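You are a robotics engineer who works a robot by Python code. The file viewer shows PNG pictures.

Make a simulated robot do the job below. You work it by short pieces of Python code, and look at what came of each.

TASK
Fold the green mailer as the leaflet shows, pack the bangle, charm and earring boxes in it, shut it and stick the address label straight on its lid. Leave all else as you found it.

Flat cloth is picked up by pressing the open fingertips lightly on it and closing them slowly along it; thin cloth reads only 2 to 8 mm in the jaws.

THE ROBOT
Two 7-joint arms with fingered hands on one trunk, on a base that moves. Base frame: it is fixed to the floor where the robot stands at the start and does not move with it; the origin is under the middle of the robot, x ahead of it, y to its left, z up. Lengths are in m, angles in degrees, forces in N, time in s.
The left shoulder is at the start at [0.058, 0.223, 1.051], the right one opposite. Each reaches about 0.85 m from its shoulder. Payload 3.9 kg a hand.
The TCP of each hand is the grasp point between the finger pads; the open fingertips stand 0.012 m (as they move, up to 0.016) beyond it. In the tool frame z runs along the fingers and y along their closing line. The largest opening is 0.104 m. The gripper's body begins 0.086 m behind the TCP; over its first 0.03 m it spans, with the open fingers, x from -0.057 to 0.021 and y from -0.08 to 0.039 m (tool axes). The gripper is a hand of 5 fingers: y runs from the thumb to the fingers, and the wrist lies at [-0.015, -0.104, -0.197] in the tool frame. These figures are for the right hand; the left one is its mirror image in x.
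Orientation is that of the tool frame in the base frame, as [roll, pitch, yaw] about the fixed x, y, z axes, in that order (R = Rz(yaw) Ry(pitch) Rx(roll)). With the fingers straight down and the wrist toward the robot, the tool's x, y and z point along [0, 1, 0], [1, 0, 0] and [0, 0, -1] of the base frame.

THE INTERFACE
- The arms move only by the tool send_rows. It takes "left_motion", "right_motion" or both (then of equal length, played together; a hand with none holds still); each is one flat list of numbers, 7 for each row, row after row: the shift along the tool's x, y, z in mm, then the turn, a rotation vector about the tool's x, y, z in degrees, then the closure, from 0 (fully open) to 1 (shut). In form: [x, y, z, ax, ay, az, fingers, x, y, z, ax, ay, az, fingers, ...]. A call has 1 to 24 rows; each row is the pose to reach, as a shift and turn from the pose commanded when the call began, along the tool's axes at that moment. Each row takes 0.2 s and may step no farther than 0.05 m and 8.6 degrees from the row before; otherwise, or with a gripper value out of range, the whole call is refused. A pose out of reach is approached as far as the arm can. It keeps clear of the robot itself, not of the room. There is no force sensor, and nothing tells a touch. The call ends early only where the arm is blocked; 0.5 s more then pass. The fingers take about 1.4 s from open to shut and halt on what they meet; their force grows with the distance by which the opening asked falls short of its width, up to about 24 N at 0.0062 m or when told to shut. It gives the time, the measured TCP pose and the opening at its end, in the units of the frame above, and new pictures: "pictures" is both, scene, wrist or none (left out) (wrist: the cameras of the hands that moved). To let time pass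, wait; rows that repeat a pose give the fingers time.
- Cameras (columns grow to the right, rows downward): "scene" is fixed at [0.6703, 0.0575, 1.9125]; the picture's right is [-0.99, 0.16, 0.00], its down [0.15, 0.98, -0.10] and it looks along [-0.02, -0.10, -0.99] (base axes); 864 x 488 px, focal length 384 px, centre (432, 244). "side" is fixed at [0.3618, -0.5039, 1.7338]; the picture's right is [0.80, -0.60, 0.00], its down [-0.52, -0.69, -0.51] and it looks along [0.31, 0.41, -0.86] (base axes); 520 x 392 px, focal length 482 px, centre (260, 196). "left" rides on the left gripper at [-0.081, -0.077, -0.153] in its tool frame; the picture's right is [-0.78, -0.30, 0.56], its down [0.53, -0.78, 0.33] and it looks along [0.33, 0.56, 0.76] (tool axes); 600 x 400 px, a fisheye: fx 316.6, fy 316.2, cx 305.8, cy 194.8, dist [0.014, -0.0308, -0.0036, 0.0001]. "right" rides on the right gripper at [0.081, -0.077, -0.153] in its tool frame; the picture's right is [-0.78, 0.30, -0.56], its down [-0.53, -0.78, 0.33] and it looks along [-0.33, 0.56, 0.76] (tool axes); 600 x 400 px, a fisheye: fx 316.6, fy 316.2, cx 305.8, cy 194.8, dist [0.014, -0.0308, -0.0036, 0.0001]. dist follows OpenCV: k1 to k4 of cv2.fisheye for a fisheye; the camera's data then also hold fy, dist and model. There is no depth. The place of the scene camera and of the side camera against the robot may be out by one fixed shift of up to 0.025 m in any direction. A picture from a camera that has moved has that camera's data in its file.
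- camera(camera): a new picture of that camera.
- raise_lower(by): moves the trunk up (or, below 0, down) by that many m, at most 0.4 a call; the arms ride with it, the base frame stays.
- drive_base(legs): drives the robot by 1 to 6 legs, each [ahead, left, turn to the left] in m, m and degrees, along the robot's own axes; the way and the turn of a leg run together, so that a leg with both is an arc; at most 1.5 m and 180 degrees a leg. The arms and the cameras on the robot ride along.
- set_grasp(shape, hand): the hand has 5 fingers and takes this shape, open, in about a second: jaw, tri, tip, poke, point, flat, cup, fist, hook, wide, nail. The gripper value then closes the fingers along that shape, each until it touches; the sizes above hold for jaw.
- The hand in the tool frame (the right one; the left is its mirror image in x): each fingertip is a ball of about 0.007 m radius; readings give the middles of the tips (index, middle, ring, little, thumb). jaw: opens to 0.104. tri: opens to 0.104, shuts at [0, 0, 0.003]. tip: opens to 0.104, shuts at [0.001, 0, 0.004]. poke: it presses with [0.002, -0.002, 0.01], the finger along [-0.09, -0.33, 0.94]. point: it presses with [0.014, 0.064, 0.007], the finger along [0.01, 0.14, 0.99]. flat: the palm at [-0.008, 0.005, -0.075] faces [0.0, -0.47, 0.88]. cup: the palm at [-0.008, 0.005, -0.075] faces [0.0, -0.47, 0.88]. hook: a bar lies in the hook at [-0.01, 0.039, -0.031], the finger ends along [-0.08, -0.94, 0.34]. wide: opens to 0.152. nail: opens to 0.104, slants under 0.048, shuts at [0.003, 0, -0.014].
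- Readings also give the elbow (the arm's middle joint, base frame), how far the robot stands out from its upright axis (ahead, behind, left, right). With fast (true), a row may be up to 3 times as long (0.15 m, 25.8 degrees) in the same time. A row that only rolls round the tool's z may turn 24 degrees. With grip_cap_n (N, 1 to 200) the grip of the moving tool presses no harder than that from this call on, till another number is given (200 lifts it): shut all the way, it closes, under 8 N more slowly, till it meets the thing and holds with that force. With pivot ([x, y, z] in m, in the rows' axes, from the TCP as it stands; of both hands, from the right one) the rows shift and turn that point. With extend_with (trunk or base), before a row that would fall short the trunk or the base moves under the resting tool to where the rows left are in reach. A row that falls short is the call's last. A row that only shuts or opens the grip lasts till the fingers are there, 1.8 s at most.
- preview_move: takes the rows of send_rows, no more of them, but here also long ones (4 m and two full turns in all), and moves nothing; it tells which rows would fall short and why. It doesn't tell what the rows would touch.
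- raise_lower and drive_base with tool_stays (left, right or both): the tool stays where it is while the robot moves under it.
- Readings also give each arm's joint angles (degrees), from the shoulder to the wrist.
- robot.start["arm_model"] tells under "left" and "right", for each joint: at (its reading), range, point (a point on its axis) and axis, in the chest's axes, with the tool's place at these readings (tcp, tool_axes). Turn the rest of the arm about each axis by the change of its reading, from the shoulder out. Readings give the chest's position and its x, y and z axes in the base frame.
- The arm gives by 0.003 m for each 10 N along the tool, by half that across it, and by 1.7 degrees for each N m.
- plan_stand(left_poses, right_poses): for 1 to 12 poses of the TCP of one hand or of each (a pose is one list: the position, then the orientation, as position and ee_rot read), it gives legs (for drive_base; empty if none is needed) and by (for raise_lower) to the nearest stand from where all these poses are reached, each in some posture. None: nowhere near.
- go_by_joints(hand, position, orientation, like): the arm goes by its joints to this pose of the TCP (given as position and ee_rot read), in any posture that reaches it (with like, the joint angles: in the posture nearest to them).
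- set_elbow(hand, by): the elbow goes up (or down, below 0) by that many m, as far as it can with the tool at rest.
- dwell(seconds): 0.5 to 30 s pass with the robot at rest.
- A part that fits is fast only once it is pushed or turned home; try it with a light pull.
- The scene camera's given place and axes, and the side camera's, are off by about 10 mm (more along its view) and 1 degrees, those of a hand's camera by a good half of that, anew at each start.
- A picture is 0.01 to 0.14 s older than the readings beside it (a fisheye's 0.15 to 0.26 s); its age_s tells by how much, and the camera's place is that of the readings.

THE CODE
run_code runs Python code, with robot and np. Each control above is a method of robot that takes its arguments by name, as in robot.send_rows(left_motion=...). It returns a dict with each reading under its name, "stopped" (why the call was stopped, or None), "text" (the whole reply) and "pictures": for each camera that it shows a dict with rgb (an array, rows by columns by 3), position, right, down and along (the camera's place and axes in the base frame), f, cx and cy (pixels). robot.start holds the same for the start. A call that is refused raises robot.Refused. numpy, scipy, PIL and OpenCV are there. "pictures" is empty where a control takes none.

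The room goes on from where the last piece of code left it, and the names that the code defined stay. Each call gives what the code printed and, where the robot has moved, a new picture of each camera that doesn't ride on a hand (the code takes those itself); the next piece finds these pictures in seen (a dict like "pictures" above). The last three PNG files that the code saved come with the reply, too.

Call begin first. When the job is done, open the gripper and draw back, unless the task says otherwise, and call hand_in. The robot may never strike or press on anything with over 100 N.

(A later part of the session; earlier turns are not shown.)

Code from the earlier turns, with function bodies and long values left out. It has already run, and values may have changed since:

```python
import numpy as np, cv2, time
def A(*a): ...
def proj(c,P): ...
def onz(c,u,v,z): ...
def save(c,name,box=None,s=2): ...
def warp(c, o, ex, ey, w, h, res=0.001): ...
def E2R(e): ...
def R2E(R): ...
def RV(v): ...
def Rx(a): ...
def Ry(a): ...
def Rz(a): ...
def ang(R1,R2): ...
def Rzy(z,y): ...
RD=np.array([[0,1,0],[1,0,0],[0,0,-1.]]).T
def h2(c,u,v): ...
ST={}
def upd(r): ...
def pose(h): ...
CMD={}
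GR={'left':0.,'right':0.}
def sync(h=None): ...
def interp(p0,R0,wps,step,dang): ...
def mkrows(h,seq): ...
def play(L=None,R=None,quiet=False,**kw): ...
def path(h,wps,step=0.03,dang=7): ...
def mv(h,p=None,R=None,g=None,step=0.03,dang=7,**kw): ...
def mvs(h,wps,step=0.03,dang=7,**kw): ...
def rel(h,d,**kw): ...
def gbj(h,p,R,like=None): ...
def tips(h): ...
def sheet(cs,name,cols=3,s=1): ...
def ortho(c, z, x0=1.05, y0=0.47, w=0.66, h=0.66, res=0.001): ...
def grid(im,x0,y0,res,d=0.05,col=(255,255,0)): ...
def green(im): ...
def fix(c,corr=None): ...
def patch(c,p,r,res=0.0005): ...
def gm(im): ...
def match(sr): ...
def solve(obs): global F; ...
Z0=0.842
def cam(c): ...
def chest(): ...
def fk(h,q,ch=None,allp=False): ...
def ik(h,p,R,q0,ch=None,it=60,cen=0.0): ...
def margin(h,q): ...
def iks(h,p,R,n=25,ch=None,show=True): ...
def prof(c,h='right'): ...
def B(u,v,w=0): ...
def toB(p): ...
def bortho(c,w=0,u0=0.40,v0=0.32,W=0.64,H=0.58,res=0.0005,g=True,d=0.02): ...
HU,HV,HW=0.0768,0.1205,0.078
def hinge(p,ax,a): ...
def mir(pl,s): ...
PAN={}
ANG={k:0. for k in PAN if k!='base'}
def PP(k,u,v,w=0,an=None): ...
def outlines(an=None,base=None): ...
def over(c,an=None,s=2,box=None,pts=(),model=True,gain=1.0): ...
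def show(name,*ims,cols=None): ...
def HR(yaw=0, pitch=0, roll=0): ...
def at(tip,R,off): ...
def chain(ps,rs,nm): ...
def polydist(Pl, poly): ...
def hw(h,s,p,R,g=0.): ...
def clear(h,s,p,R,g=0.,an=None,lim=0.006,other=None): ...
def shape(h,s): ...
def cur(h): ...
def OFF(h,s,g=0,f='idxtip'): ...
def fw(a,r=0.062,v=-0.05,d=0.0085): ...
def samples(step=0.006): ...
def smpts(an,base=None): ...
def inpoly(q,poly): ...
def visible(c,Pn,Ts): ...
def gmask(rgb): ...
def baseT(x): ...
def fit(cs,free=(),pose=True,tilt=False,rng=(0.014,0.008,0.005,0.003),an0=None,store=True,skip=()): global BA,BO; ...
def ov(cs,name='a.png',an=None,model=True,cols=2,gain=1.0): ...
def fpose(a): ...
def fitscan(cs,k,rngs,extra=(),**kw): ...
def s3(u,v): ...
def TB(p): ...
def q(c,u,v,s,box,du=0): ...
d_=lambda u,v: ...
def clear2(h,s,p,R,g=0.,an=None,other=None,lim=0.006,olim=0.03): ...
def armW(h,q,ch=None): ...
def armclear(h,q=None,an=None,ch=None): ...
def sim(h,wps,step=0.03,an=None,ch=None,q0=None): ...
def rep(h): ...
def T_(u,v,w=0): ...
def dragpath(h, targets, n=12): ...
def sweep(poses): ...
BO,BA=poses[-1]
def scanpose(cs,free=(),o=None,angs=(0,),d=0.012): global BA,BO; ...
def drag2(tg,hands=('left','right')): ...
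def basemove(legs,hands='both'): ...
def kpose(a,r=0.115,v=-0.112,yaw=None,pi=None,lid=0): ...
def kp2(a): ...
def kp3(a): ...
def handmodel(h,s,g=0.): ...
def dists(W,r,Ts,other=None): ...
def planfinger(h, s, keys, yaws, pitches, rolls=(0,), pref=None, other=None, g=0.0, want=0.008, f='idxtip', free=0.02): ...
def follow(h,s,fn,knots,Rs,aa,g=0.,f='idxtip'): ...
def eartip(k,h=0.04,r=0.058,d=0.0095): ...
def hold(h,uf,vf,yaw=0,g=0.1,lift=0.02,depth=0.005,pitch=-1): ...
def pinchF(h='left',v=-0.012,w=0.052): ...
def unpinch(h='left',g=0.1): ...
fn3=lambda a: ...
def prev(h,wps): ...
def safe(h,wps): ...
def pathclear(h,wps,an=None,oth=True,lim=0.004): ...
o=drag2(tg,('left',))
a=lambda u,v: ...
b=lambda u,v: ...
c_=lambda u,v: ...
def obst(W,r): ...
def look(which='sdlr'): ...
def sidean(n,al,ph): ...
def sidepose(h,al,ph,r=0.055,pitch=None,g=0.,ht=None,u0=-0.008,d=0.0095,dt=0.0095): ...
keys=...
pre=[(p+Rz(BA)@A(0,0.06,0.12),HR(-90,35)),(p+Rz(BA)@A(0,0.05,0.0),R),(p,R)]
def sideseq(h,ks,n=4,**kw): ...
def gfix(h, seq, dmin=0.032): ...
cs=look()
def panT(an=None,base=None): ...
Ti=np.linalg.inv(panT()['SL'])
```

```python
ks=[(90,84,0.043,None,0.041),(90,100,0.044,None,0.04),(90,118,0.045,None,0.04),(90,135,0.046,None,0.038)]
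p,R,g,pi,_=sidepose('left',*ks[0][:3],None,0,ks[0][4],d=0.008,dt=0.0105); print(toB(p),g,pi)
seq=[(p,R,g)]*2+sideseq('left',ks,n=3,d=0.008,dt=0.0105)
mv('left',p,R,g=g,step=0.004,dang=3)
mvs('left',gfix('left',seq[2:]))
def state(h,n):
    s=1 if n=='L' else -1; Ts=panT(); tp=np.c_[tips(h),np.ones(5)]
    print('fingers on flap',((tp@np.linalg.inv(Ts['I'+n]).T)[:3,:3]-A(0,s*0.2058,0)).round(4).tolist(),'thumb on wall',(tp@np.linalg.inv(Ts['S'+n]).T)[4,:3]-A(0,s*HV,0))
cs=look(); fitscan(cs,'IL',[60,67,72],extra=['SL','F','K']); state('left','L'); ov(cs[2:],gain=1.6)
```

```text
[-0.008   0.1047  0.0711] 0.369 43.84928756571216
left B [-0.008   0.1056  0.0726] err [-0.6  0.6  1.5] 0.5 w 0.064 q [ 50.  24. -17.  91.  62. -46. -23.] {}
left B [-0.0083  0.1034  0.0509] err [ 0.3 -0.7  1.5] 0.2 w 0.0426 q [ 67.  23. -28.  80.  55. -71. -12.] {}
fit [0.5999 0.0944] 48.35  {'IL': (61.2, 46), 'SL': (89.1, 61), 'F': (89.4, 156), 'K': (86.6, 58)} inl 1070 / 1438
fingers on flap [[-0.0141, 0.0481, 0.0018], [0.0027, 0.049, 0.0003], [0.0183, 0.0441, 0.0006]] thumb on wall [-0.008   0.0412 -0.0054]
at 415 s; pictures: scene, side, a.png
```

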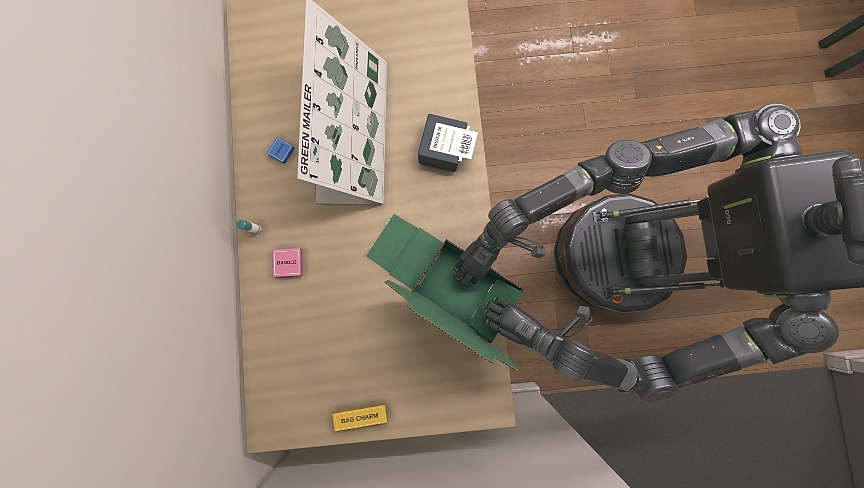

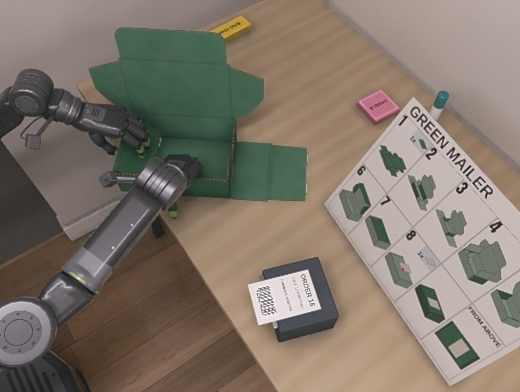

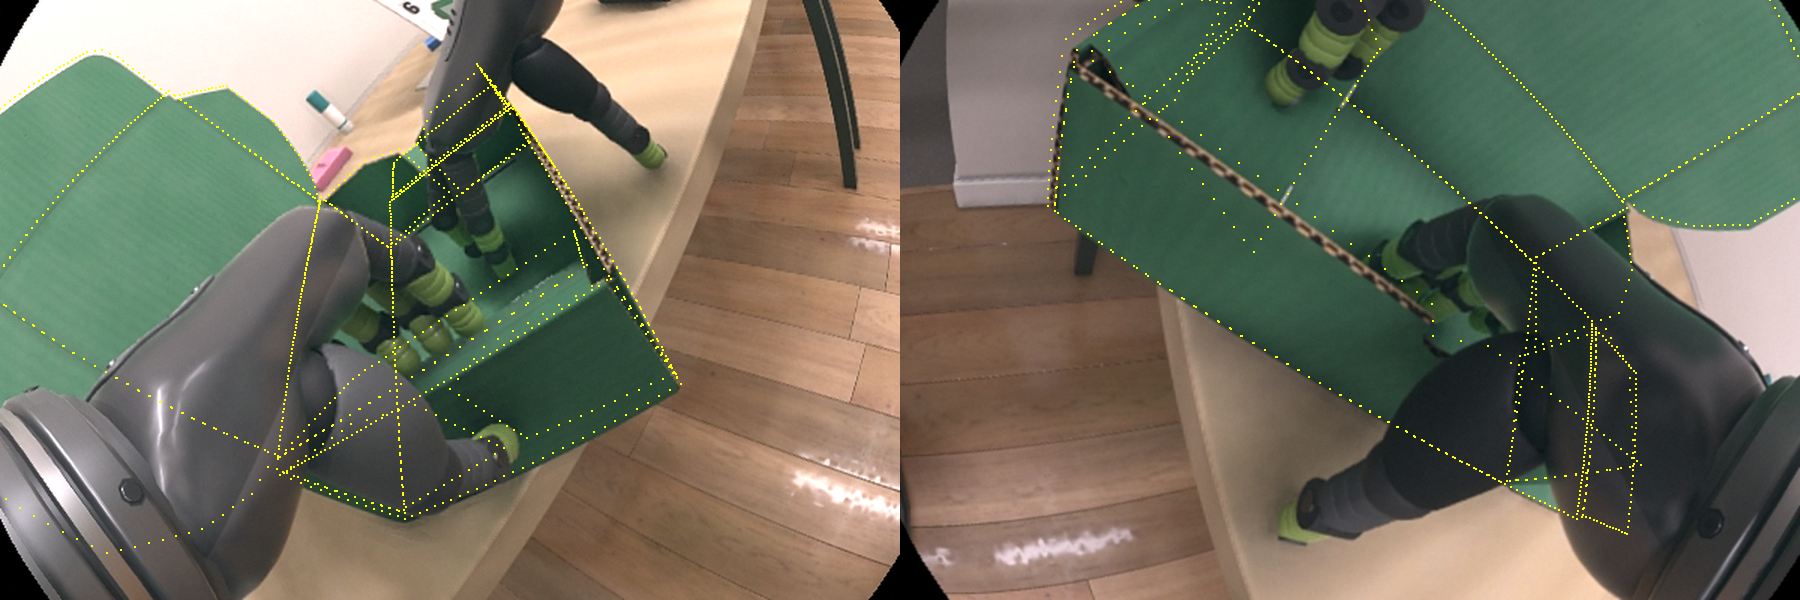

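```python
ks=[(90,135,0.046,None,0.038),(90,150,0.047,None,0.036),(90,165,0.047,None,0.033),(90,178,0.047,None,0.031)]
seq=sideseq('left',ks,n=3,d=0.008,dt=0.011)
print([(g,) for _,_,g in seq])
mvs('left',gfix('left',seq[:6])); print(ST['left_fingertips'])
c_a=look('r')[0]
mvs('left',gfix('left',seq[6:])); print(ST['left_fingertips'])
cs=look(); fitscan(cs,'IL',[80,88],extra=['SL','F','K']); state('left','L')
show('a.png',over(c_a,s=3,box=(80,0,380,200),model=False,gain=2),over(cs[3],s=3,box=(80,0,380,200),model=False,gain=2),over(cs[2],s=3,box=(200,140,500,340),model=False,gain=1.6),over(cs[1],s=6,box=(90,100,240,200),model=False,gain=1.5),cols=2)
```

```text
[(0.603,), (0.632,), (0.663,), (0.697,), (0.732,), (0.768,), (0.8,), (0.833,), (0.867,)]
left B [-0.0083  0.112   0.0392] err [ 0.2 -0.6  1.3] 0.3 w 0.0298 q [ 73.  21. -33.  73.  54. -80. -10.] {}
[[-0.0057, 0.0212, 0.0045], [0.0108, 0.0224, 0.0037], [0.0267, 0.0264, -0.0006], [0.0432, 0.0213, -0.0121], [0.0005, -0.016, 0.0004]]
left B [-0.008   0.1147  0.04  ] err [ 2.  -1.9  5.2] 0.9 w 0.021 q [ 74.  21. -34.  72.  54. -82. -10.] {}
[[-0.0056, 0.0192, 0.0045], [0.0108, 0.0199, 0.0034], [0.0272, 0.0198, -0.0003], [0.0422, 0.0158, -0.0121], [-0.0002, -0.0122, 0.0018]]
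fit [0.6004 0.0948] 48.32  {'IL': (78.9, 68), 'SL': (90.0, 56), 'F': (89.1, 159), 'K': (86.8, 83)} inl 1190 / 1440
fingers on flap [[-0.0141, 0.047, -0.0004], [0.0025, 0.0466, -0.0009], [0.0198, 0.0421, -0.0021]] thumb on wall [-0.0089  0.0377 -0.0064]
at 419 s; pictures: scene, side, a.png
```

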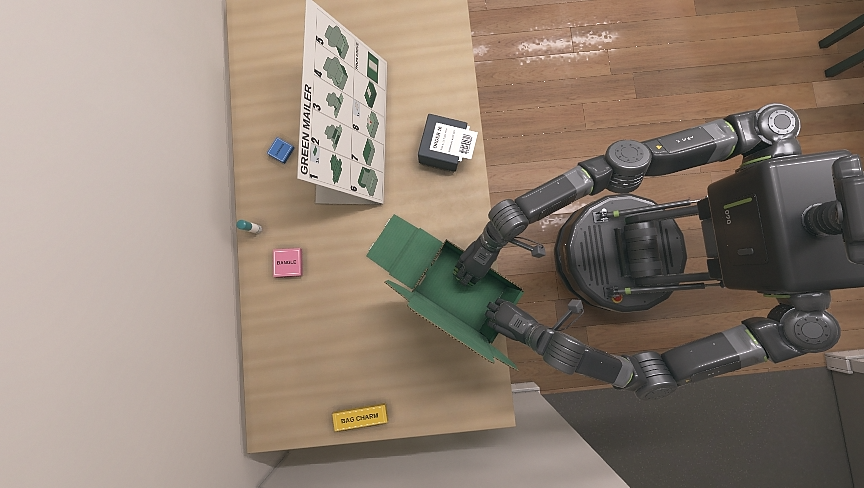

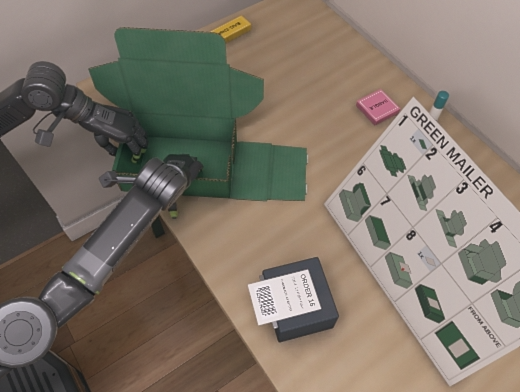

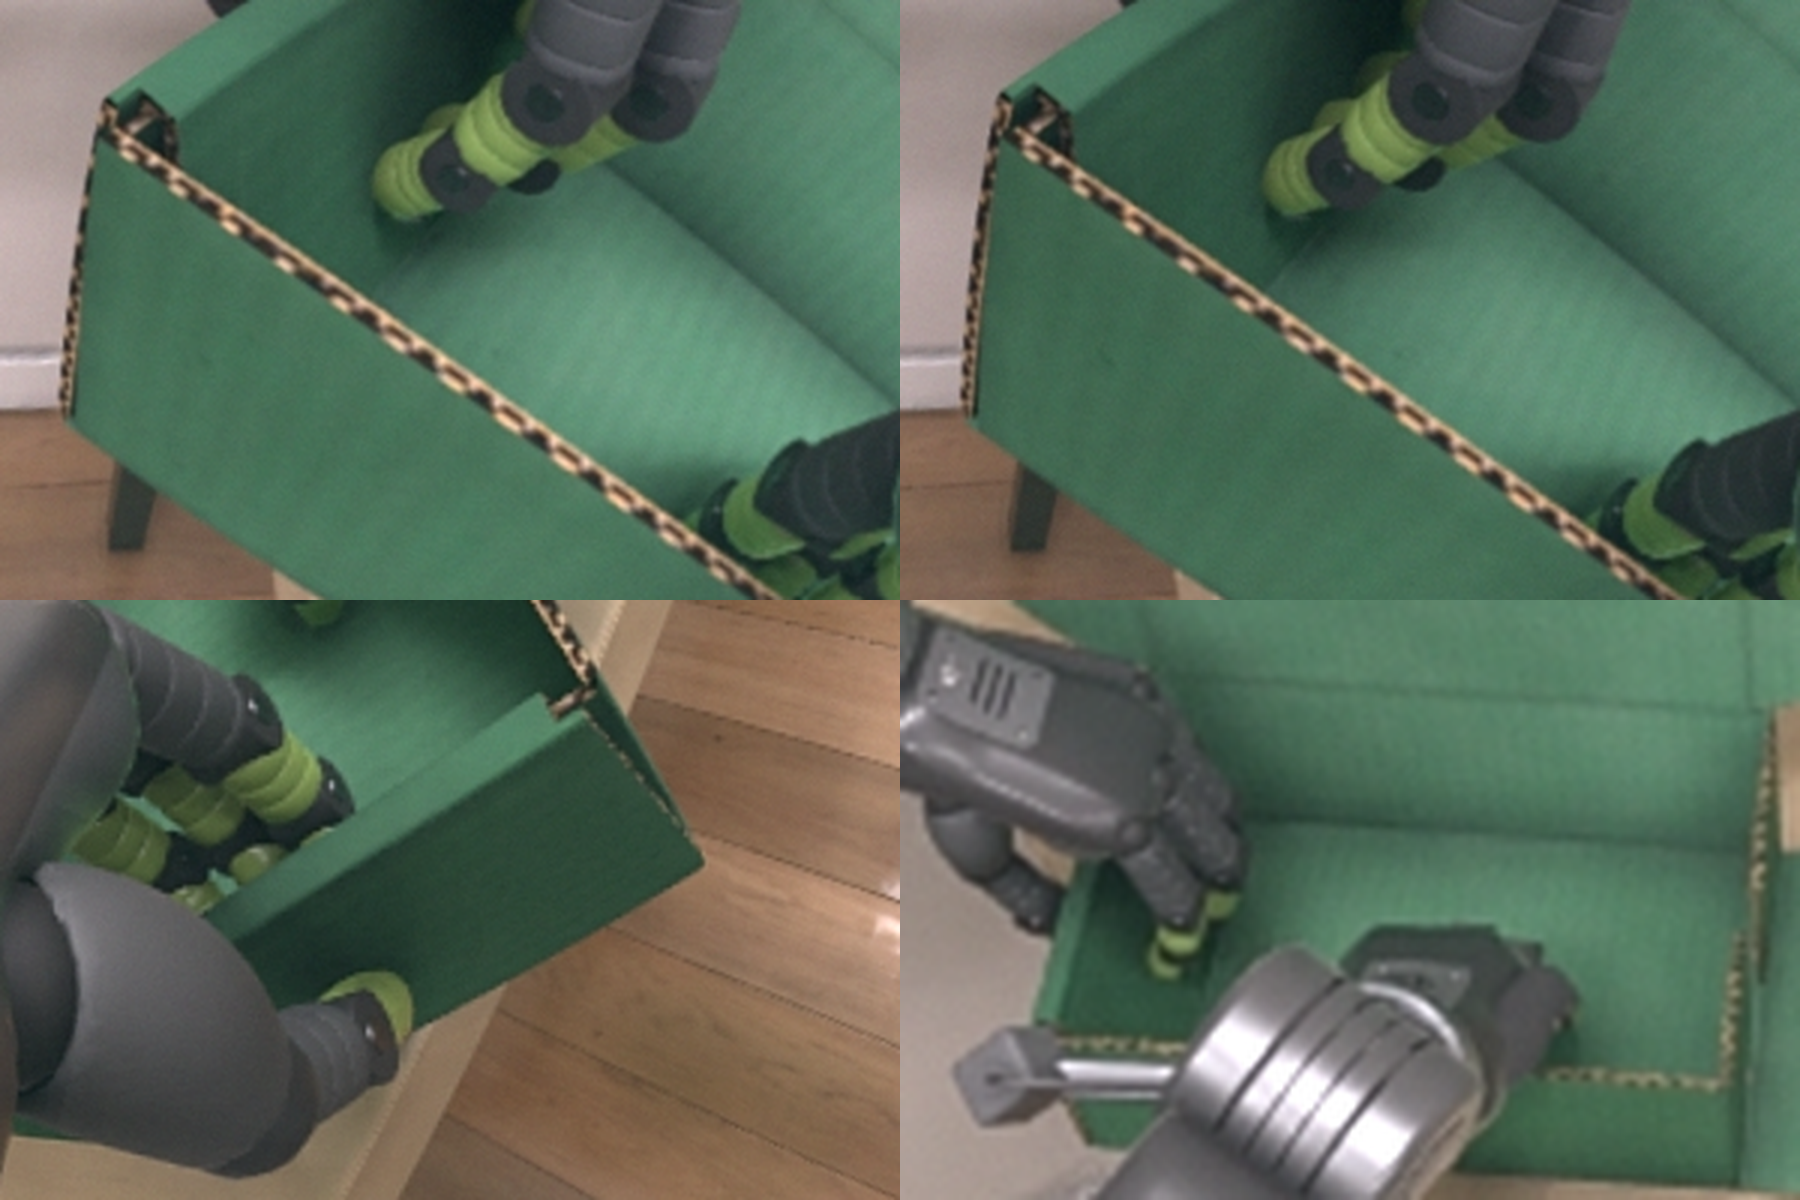

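```python
for dz in(0.004,0.003):
    rel('left',A(0,0,dz),g=1.0,quiet=True); upd(robot.dwell(seconds=0.8)); rep('left'); print(ST['left_fingertips'])
cs=look(); fitscan(cs,'IL',[80,88],extra=['SL','F','K']); state('left','L')
show('a.png',over(cs[3],s=3,box=(80,0,380,200),model=False,gain=2),over(cs[2],s=3,box=(200,140,500,340),model=False,gain=1.6),cols=2)
```

```text
left B [-0.0104  0.1153  0.0408] err [ 0.5 -2.8  2. ] 0.8 w 0.0191 q [ 75.  20. -34.  72.  54. -83. -10.] {}
[[-0.0056, 0.0192, 0.0045], [0.011, 0.0196, 0.004], [0.0283, 0.0193, -0.0005], [0.0422, 0.0158, -0.0121], [-0.0002, -0.0122, 0.0018]]
left B [-0.0091  0.1158  0.0421] err [ 0.9 -1.5  0.3] 0.6 w 0.0191 q [ 75.  21. -34.  72.  54. -83. -10.] {}
[[-0.0056, 0.0192, 0.0045], [0.011, 0.0196, 0.004], [0.0283, 0.0193, -0.0005], [0.0422, 0.0158, -0.0121], [-0.0002, -0.0122, 0.0018]]
fit [0.5996 0.0962] 48.61  {'IL': (78.9, 59), 'SL': (89.4, 77), 'F': (88.9, 160), 'K': (86.7, 85)} inl 1243 / 1446
fingers on flap [[-0.0155, 0.0451, -0.0006], [0.002, 0.0454, -0.0023], [0.0193, 0.0411, -0.0036]] thumb on wall [-0.0092  0.0399 -0.0056]
at 422 s; pictures: scene, side, a.png
```

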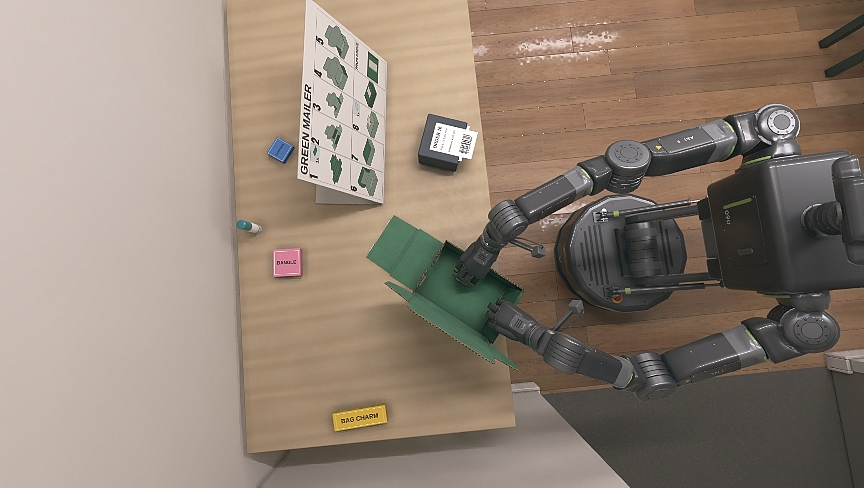

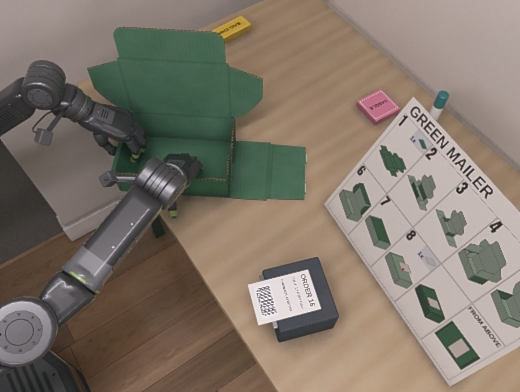

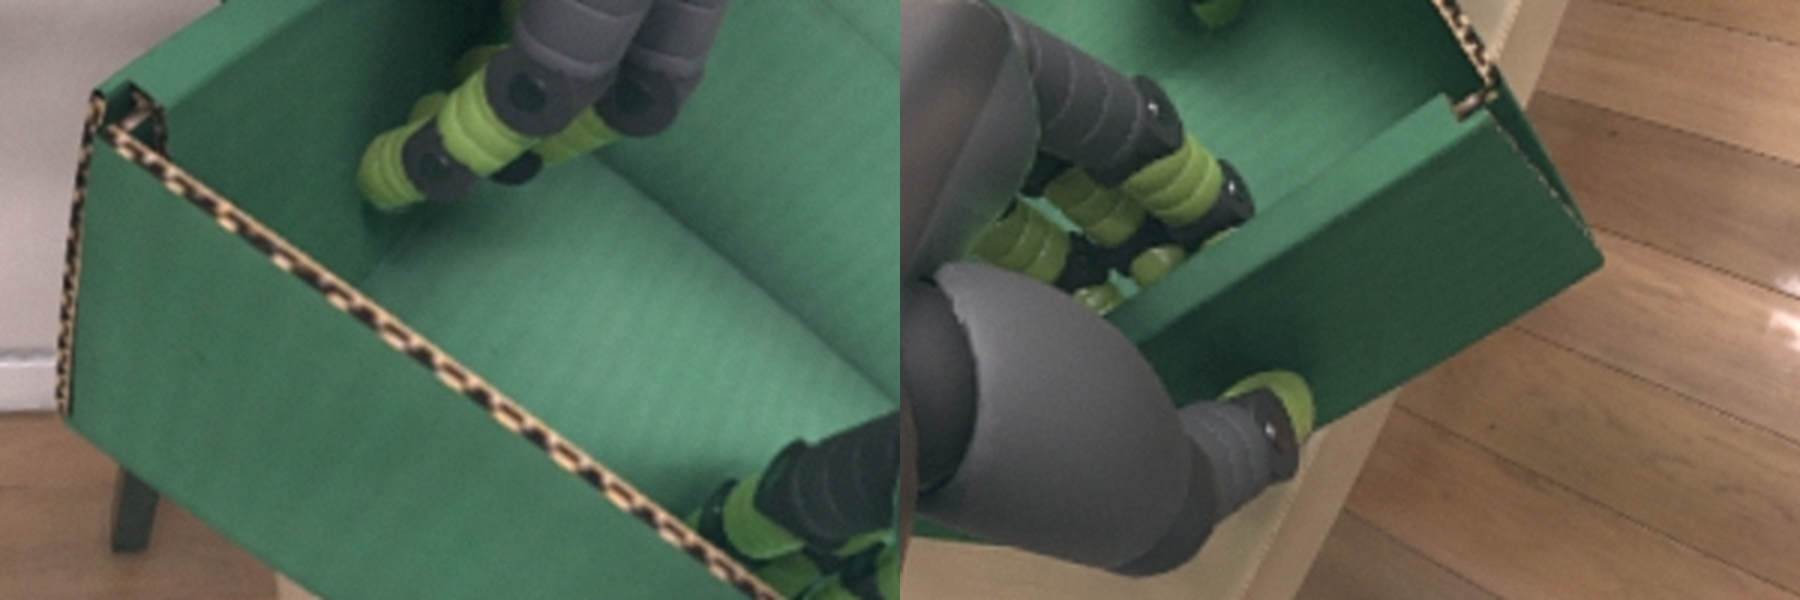

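```python
c=cs[3]
for u,v in[(365,277),(400,240),(430,212)]: print(toB(onz(c,80+u/3,v/3,Z0)))
im=over(c,s=8,box=(170,30,300,120),model=False,gain=1).astype(float)
im=np.clip((im-im.min())*4.0,0,255).astype(np.uint8)
c2_=cs[1]
im2=over(c2_,s=12,box=(110,120,170,180),model=False).astype(float); im2=np.clip((im2-10)*2.5,0,255).astype(np.uint8)
show('a.png',im,im2)
for v in(0.1,0.1143): print([ (proj(c,B(u,v,0))-A(170,30))*8 for u in(0.0,0.025,0.056)])
```

```text
[-0.0101  0.0918  0.    ]
[0.005  0.0913 0.    ]
[0.018  0.0905 0.    ]
[array([235.9152, 374.3447]), array([379.4202, 226.0357]), array([533.1805,  75.4348])]
[array([102.3479, 280.8679]), array([255.2075, 138.7921]), array([419.5708,  -4.9075])]
at 422 s; pictures: none, as the robot has not moved
```

```python
import os; print(os.listdir('.'))
show('b.png',im,im2)
```

```text
['now.json', '.link', 'r.png', 'lib3.py', '.new', 'a.png', 'lib4.py', '.mark', 's.png', '.shown', 'lib6.py', 'l.png', 'lib.py', 'lib2.py', 'printed.txt', 'lib5.py', 'lib7.py', 'pics', 'b.png']
at 422 s; pictures: none, as the robot has not moved
```

View /workdir/runs/start0/b.png

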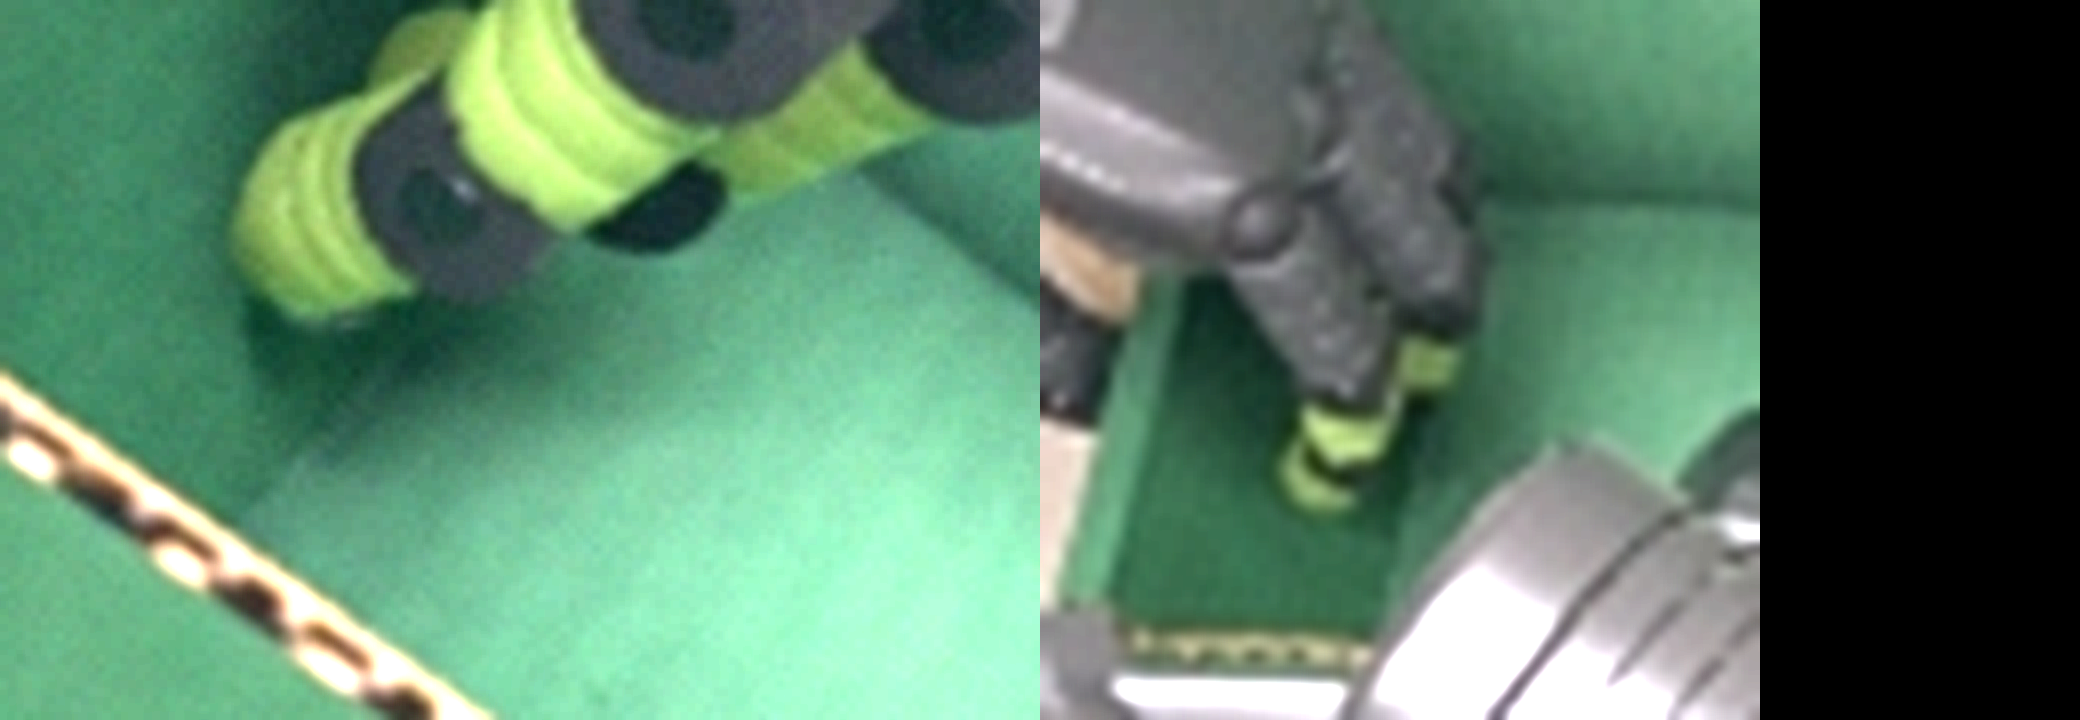

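```python
R=HR(-90,0)
mvs('left',[(B(-0.008,0.1085,0.042),R,0.70)],step=0.003,dang=2); print(ST['left_fingertips'])
print(clear('left','jaw',B(-0.008,0.107,0.019),R,0.68,an={'IL':80},lim=0.003))
mv('left',B(-0.008,0.107,0.019),R,g=0.66,step=0.004); print(ST['left_fingertips'])
c_a=look('r')[0]
for g,v in[(0.74,0.111),(0.82,0.1135),(0.9,0.115),(1.0,0.116)]:
    mv('left',B(-0.008,v,0.020),R,g=g,quiet=True); upd(robot.dwell(seconds=0.6)); rep('left'); print(A(ST['left_fingertips'])[:,1])
cs=look()
show('a.png',over(c_a,s=3,box=(80,0,380,200),model=False,gain=2.2),over(cs[3],s=3,box=(80,0,380,200),model=False,gain=2.2),cols=2)
```

```text
left B [-0.009   0.1079  0.0429] err [-0.2 -1.1  0.9] 0.3 w 0.0347 q [ 77.  19. -35.  68.  54. -84. -11.] {}
[[-0.0066, 0.0249, 0.0038], [0.0114, 0.0249, 0.0038], [0.0277, 0.0249, 0.0], [0.0419, 0.0239, -0.012], [-0.0009, -0.0248, 0.0034]]
{'SL:th': 1, 'SL:thtip': 2, 'PL:th': 1, 'IL:idx': 1, 'IL:idxtip': -2, 'IL:mid': 2, 'IL:midtip': -2, 'IL:ring': 3, 'IL:ringtip': -1}
left B [-0.0101  0.106   0.0198] err [-0.6 -2.2  0.8] 0.3 w 0.0347 q [ 74.  19. -35.  69.  53. -81. -11.] {}
[[-0.0054, 0.0245, 0.0053], [0.0114, 0.0249, 0.0038], [0.0275, 0.025, -0.0002], [0.042, 0.0272, -0.0119], [-0.0007, -0.0252, 0.0027]]
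left B [-0.0088  0.1099  0.0204] err [ 0.3 -1.3  0.4] 0.3 w 0.0263 q [ 74.  19. -35.  70.  53. -82. -11.] {}
[ 0.0186  0.0201  0.0194  0.0189 -0.0177]
left B [-0.0096  0.1135  0.022 ] err [-1.1 -1.2  2. ] 0.4 w 0.02 q [ 74.  20. -35.  70.  54. -82. -11.] {}
[ 0.016   0.0169  0.0159  0.0161 -0.0141]
left B [-0.0092  0.1156  0.0201] err [-1.2 -0.5  0.1] 0.2 w 0.0144 q [ 74.  20. -34.  71.  54. -82. -11.] {}
[ 0.0116  0.013   0.0136  0.0134 -0.0105]
left B [-0.0103  0.1155  0.0205] err [-1.2 -2.   0.5] 0.2 w 0.011 q [ 73.  20. -34.  71.  54. -82. -11.] {}
[ 0.011   0.0118  0.0117  0.0108 -0.0081]
at 432 s; pictures: scene, side, a.png
```

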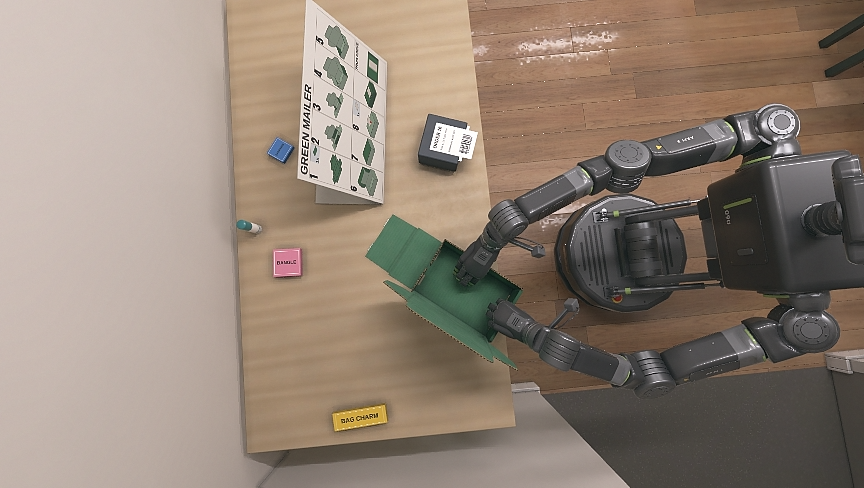

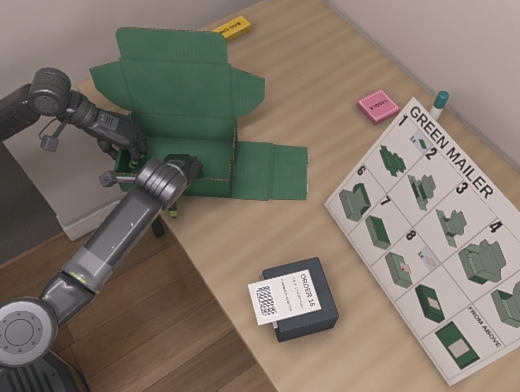

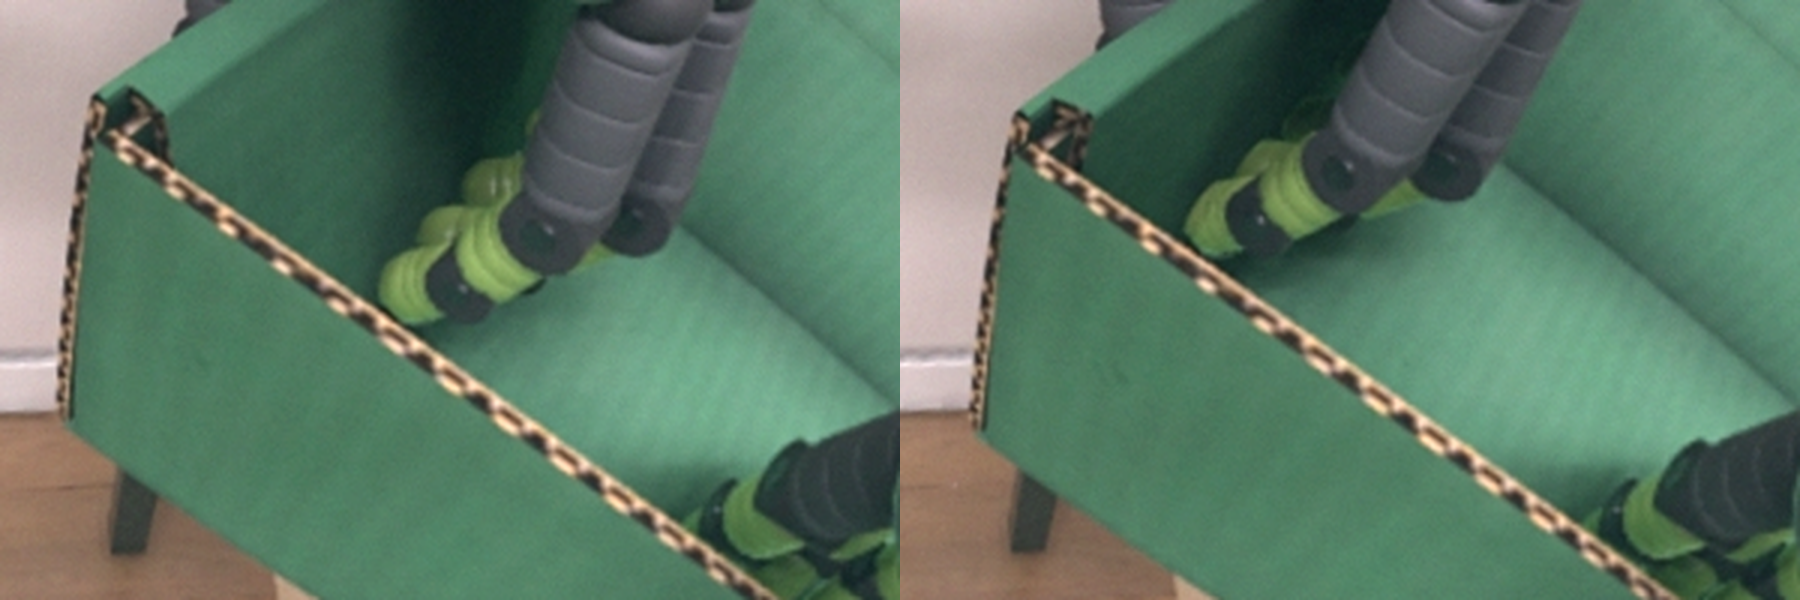

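```python
for g in(0.85,0.75,0.6):
    mv('left',g=g,quiet=True); print(ST['left_width'])
rel('left',A(0,0,0.085),step=0.01)
cs=look(); fit(cs,['IL','SL','F','K'],an0={'IL':89,'SL':90})
show('a.png',over(cs[3],s=3,box=(80,0,380,200),model=False,gain=2.2),over(cs[2],s=3,box=(200,140,500,340),model=False,gain=1.6),over(cs[1],s=6,box=(90,100,240,200),model=False,gain=1.5),over(cs[0],s=6,box=(410,270,560,370),model=False,gain=1.5),cols=2)
```

```text
0.0166
0.0249
0.0391
left B [-0.0088  0.1149  0.1066] err [ 0.3 -1.3  1.6] 0.4 w 0.0394 q [ 83.  19. -33.  68.  55. -90. -10.] {}
fit [0.6023 0.0944] 49.2  {'IL': (89.3, 55), 'SL': (89.9, 69), 'F': (89.3, 158), 'K': (86.7, 78)} inl 1231 / 1495
at 438 s; pictures: scene, side, a.png
```

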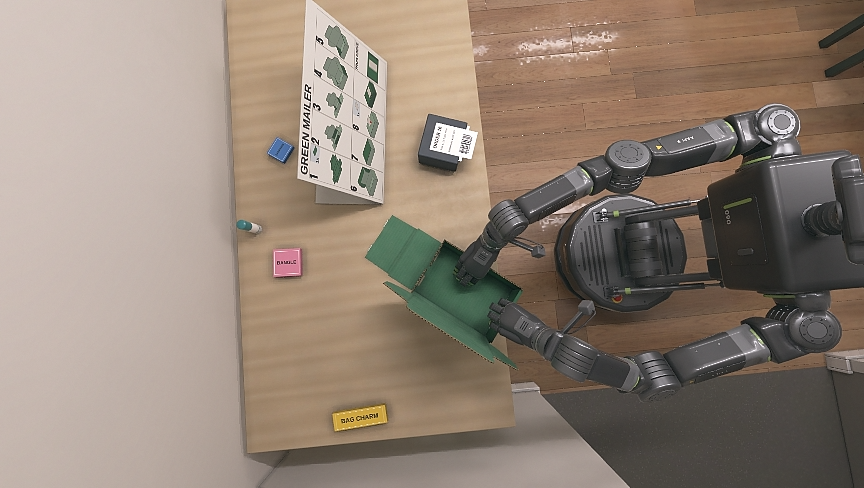

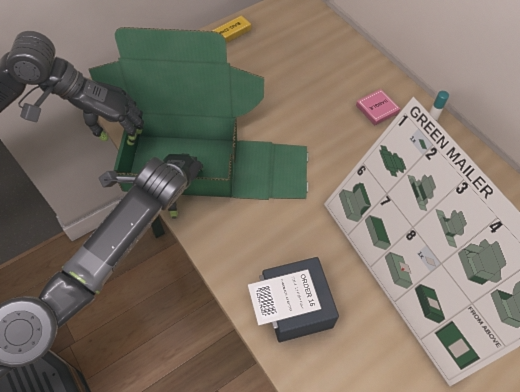

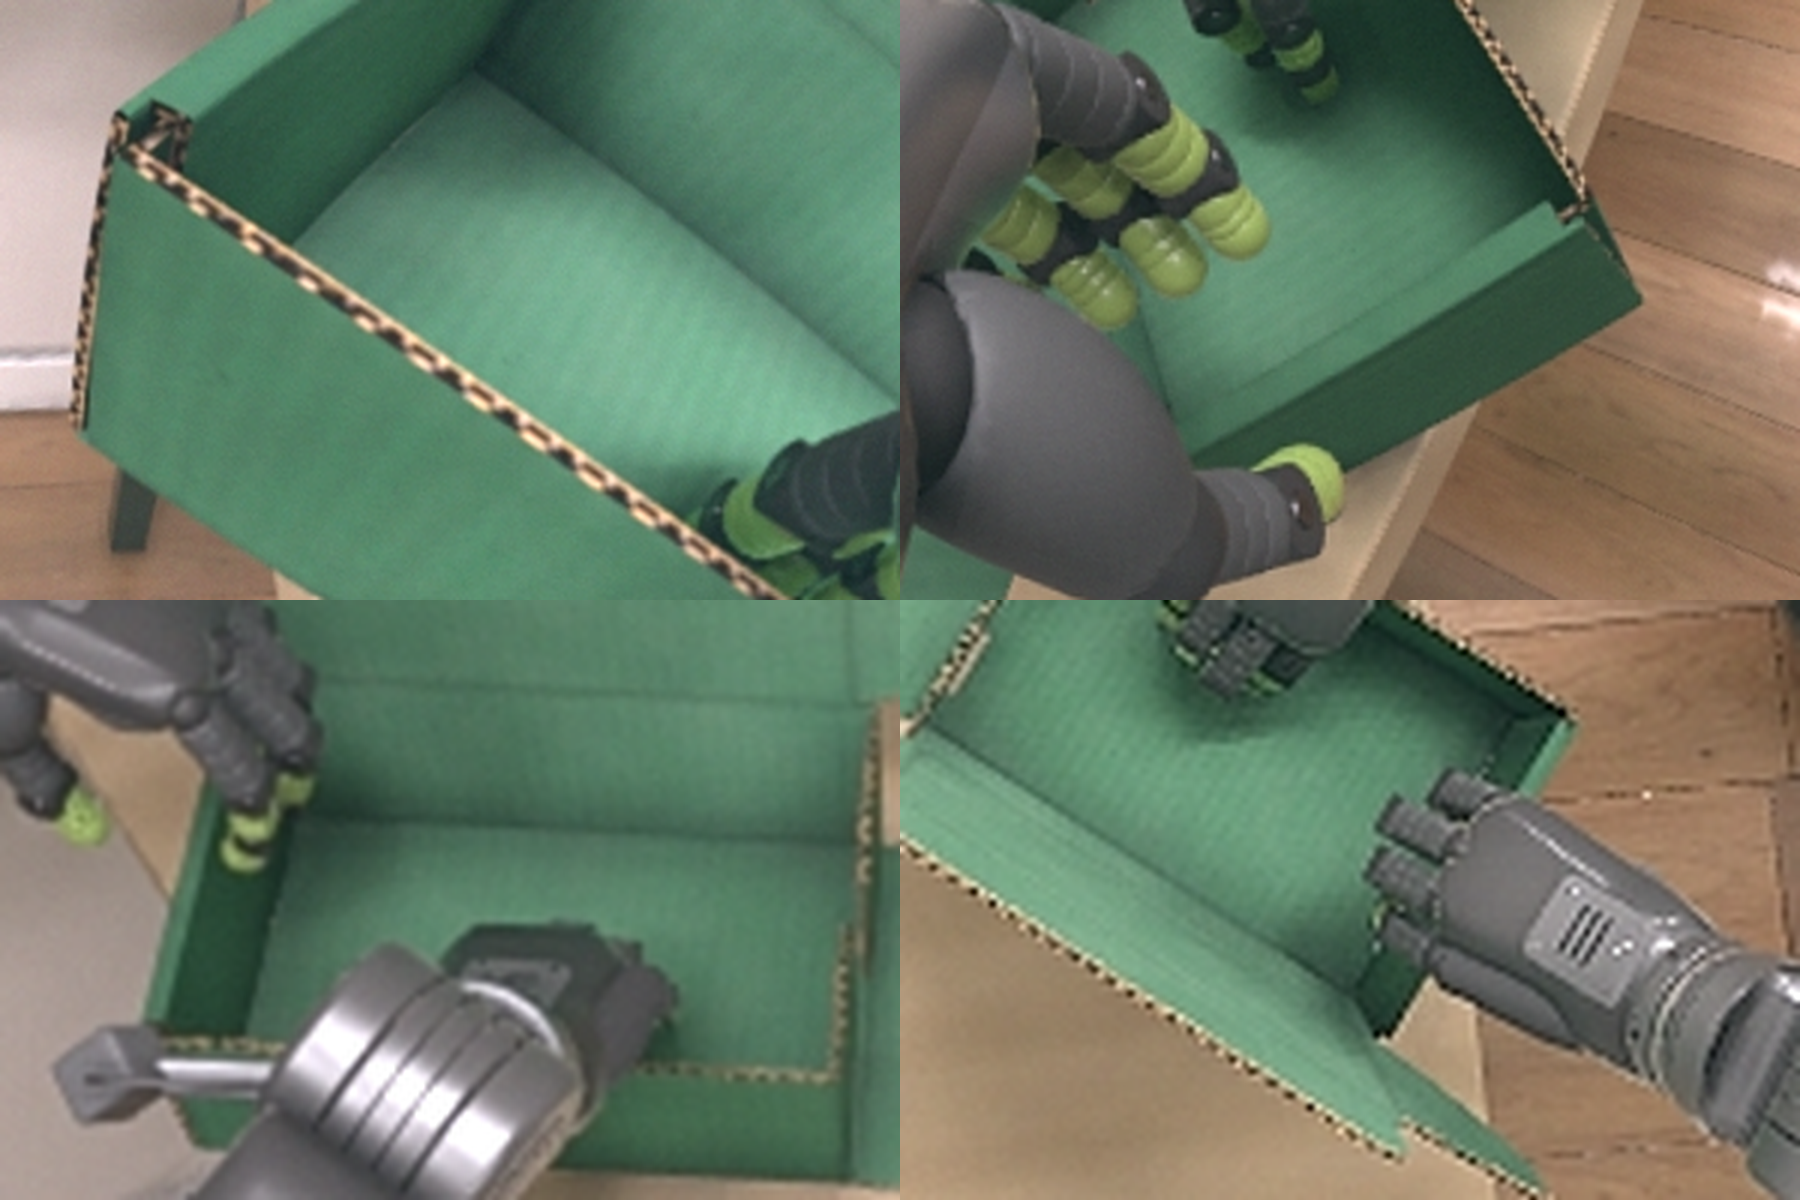

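```python
ANG.update(SL=90,IL=90,PL=90,FEL=90,KEL=90)
w=[(B(-0.02,0.16,0.14),HR(-85,5)),(T_(-0.27,0.25,0.18),Rz(-15)@Ry(-10)@RD)]
print(pathclear('left',w)); sim('left',w); mvs('left',w)
mv('right',A(*CMD['right'][0][:2],Z0+0.06),quiet=True)
basemove([[0.03,0.07,0]],'right'); rep('left'); rep('right')
pinchF('right',v=0.012)
cs=look('sdr'); fit(cs,['F'])
tg=[(T_(-0.025,-0.03),-46)]
w,poses=dragpath('right',tg); print(sweep(poses)); sim('right',w,an={'F':0}); safe('right',w)
o=drag2(tg,('right',)); print(o)
cs=look('sdr'); scanpose(cs,['F','K','FER','KER'],o=o,angs=(0,-5,5)); ov(cs[:2])
```

```text
{}
sim left err 0.0 margin 15 {} q [  64.   54.   -5.  105.   65. -100.    9.] elbow [0.0838 0.5336 0.9509]
left B [0.0888 0.3815 0.1812] err [-0.8 -0.9  1.2] 0.2 w 0.0394 q [  64.   54.   -5.  105.   64. -100.    9.] {}
base None [-0.1371, 0.1269, -2.4]
left B [0.1613 0.4029 0.1814] err [-1.5 -0.7  0. ] 0.1 w 0.0394 q [  64.   54.   -5.  105.   64. -100.    9.] {'WALL': 27}
right B [-0.0744 -0.0035  0.0606] err [ 0.3 -0.3  0.6] 0.1 w 0.0941 q [ 94.  13. -60.  49.  78. -72. -20.] {}
fit [0.601  0.0909] 48.24  {'F': (88.9, 117)} inl 1126 / 1305
{'LEAF': 46, 'LEAFB': 193, 'DISP': 50, 'WALL': 302, 'charm': 155}
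sim right err 0.0258 margin 0 {} q [104. -23. -90.  22.  56. -87.  87.] elbow [0.2121 0.034  1.0725]
right hand would fall short: row 21, 22, 23 (row 21: joint 2 at its end (1 is at the shoulder); short by 0.005 m and 2.0 degrees; no clear posture reaches the last pose from here; it does with the base 0.1 m ahead and 0.0 to the left; it does with the tool turned by [21.0, -21.0, 0.0] degrees about the base axes; with extend_with the robot looks for a place from which the rows are in reach)
Traceback (most recent call last):
  File "code74", line 10, in <module>
    w,poses=dragpath('right',tg); print(sweep(poses)); sim('right',w,an={'F':0}); safe('right',w)
                                                                                  ~~~~^^^^^^^^^^^
  File "code55", line 10, in safe
    if not t.startswith('every'): print(t); raise RuntimeError('not in reach')
                                            ^^^^^^^^^^^^^^^^^^^^^^^^^^^^^^^^^^
RuntimeError: not in reach
at 451 s; pictures: scene, side
```

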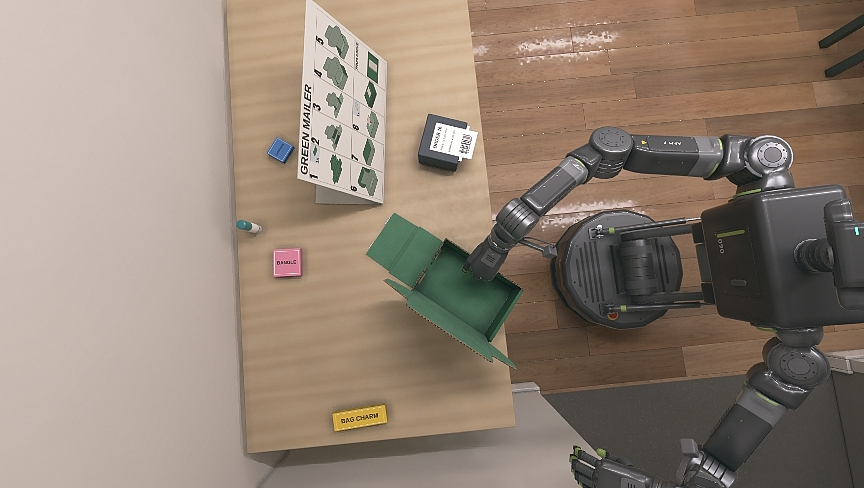

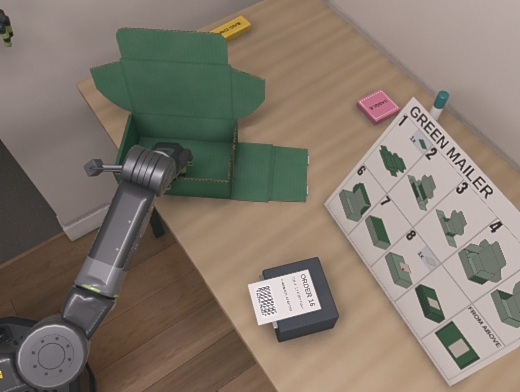

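```python
mv('left',T_(-0.25,0.27,0.18),Rz(-5)@Ry(-10)@RD)
tg=[(T_(-0.03,-0.04),0),(T_(-0.035,-0.05),-38)]
w,poses=dragpath('right',tg); print(sweep(poses)); sim('right',w,an={'F':0}); safe('right',w)
o=drag2(tg,('right',)); print(o)
cs=look('sdr'); scanpose(cs,['F','K','FER','KER'],o=o,angs=(0,-5,5)); ov(cs[:2])
```

```text
left B [0.1143 0.3817 0.1772] err [-0.9 -0.4 -2.8] 0.3 w 0.0394 q [  69.   55.  -17.  115.   60. -101.   30.] {}
{'LEAF': 46, 'LEAFB': 194, 'DISP': 49, 'WALL': 300, 'charm': 165}
sim right err 0.0001 margin 5 {} q [ 99. -18. -73.  31.  38. -92.  79.] elbow [0.223  0.0067 1.0538]
right B [0.0099 0.0877 0.0536] err [1.9 1.2 1.6] 0.2 w 0.0001 q [103. -18. -83.  31.  50. -90.  81.] {}
(array([0.5916, 0.1001, 0.842 ]), np.float64(-38.0))
fit [0.5896 0.0961] -41.75  {'F': (89.0, 113), 'K': (86.5, 93), 'FER': (91.6, 23), 'KER': (85.7, 22)} inl 912 / 1308
at 458 s; pictures: scene, side, a.png
```

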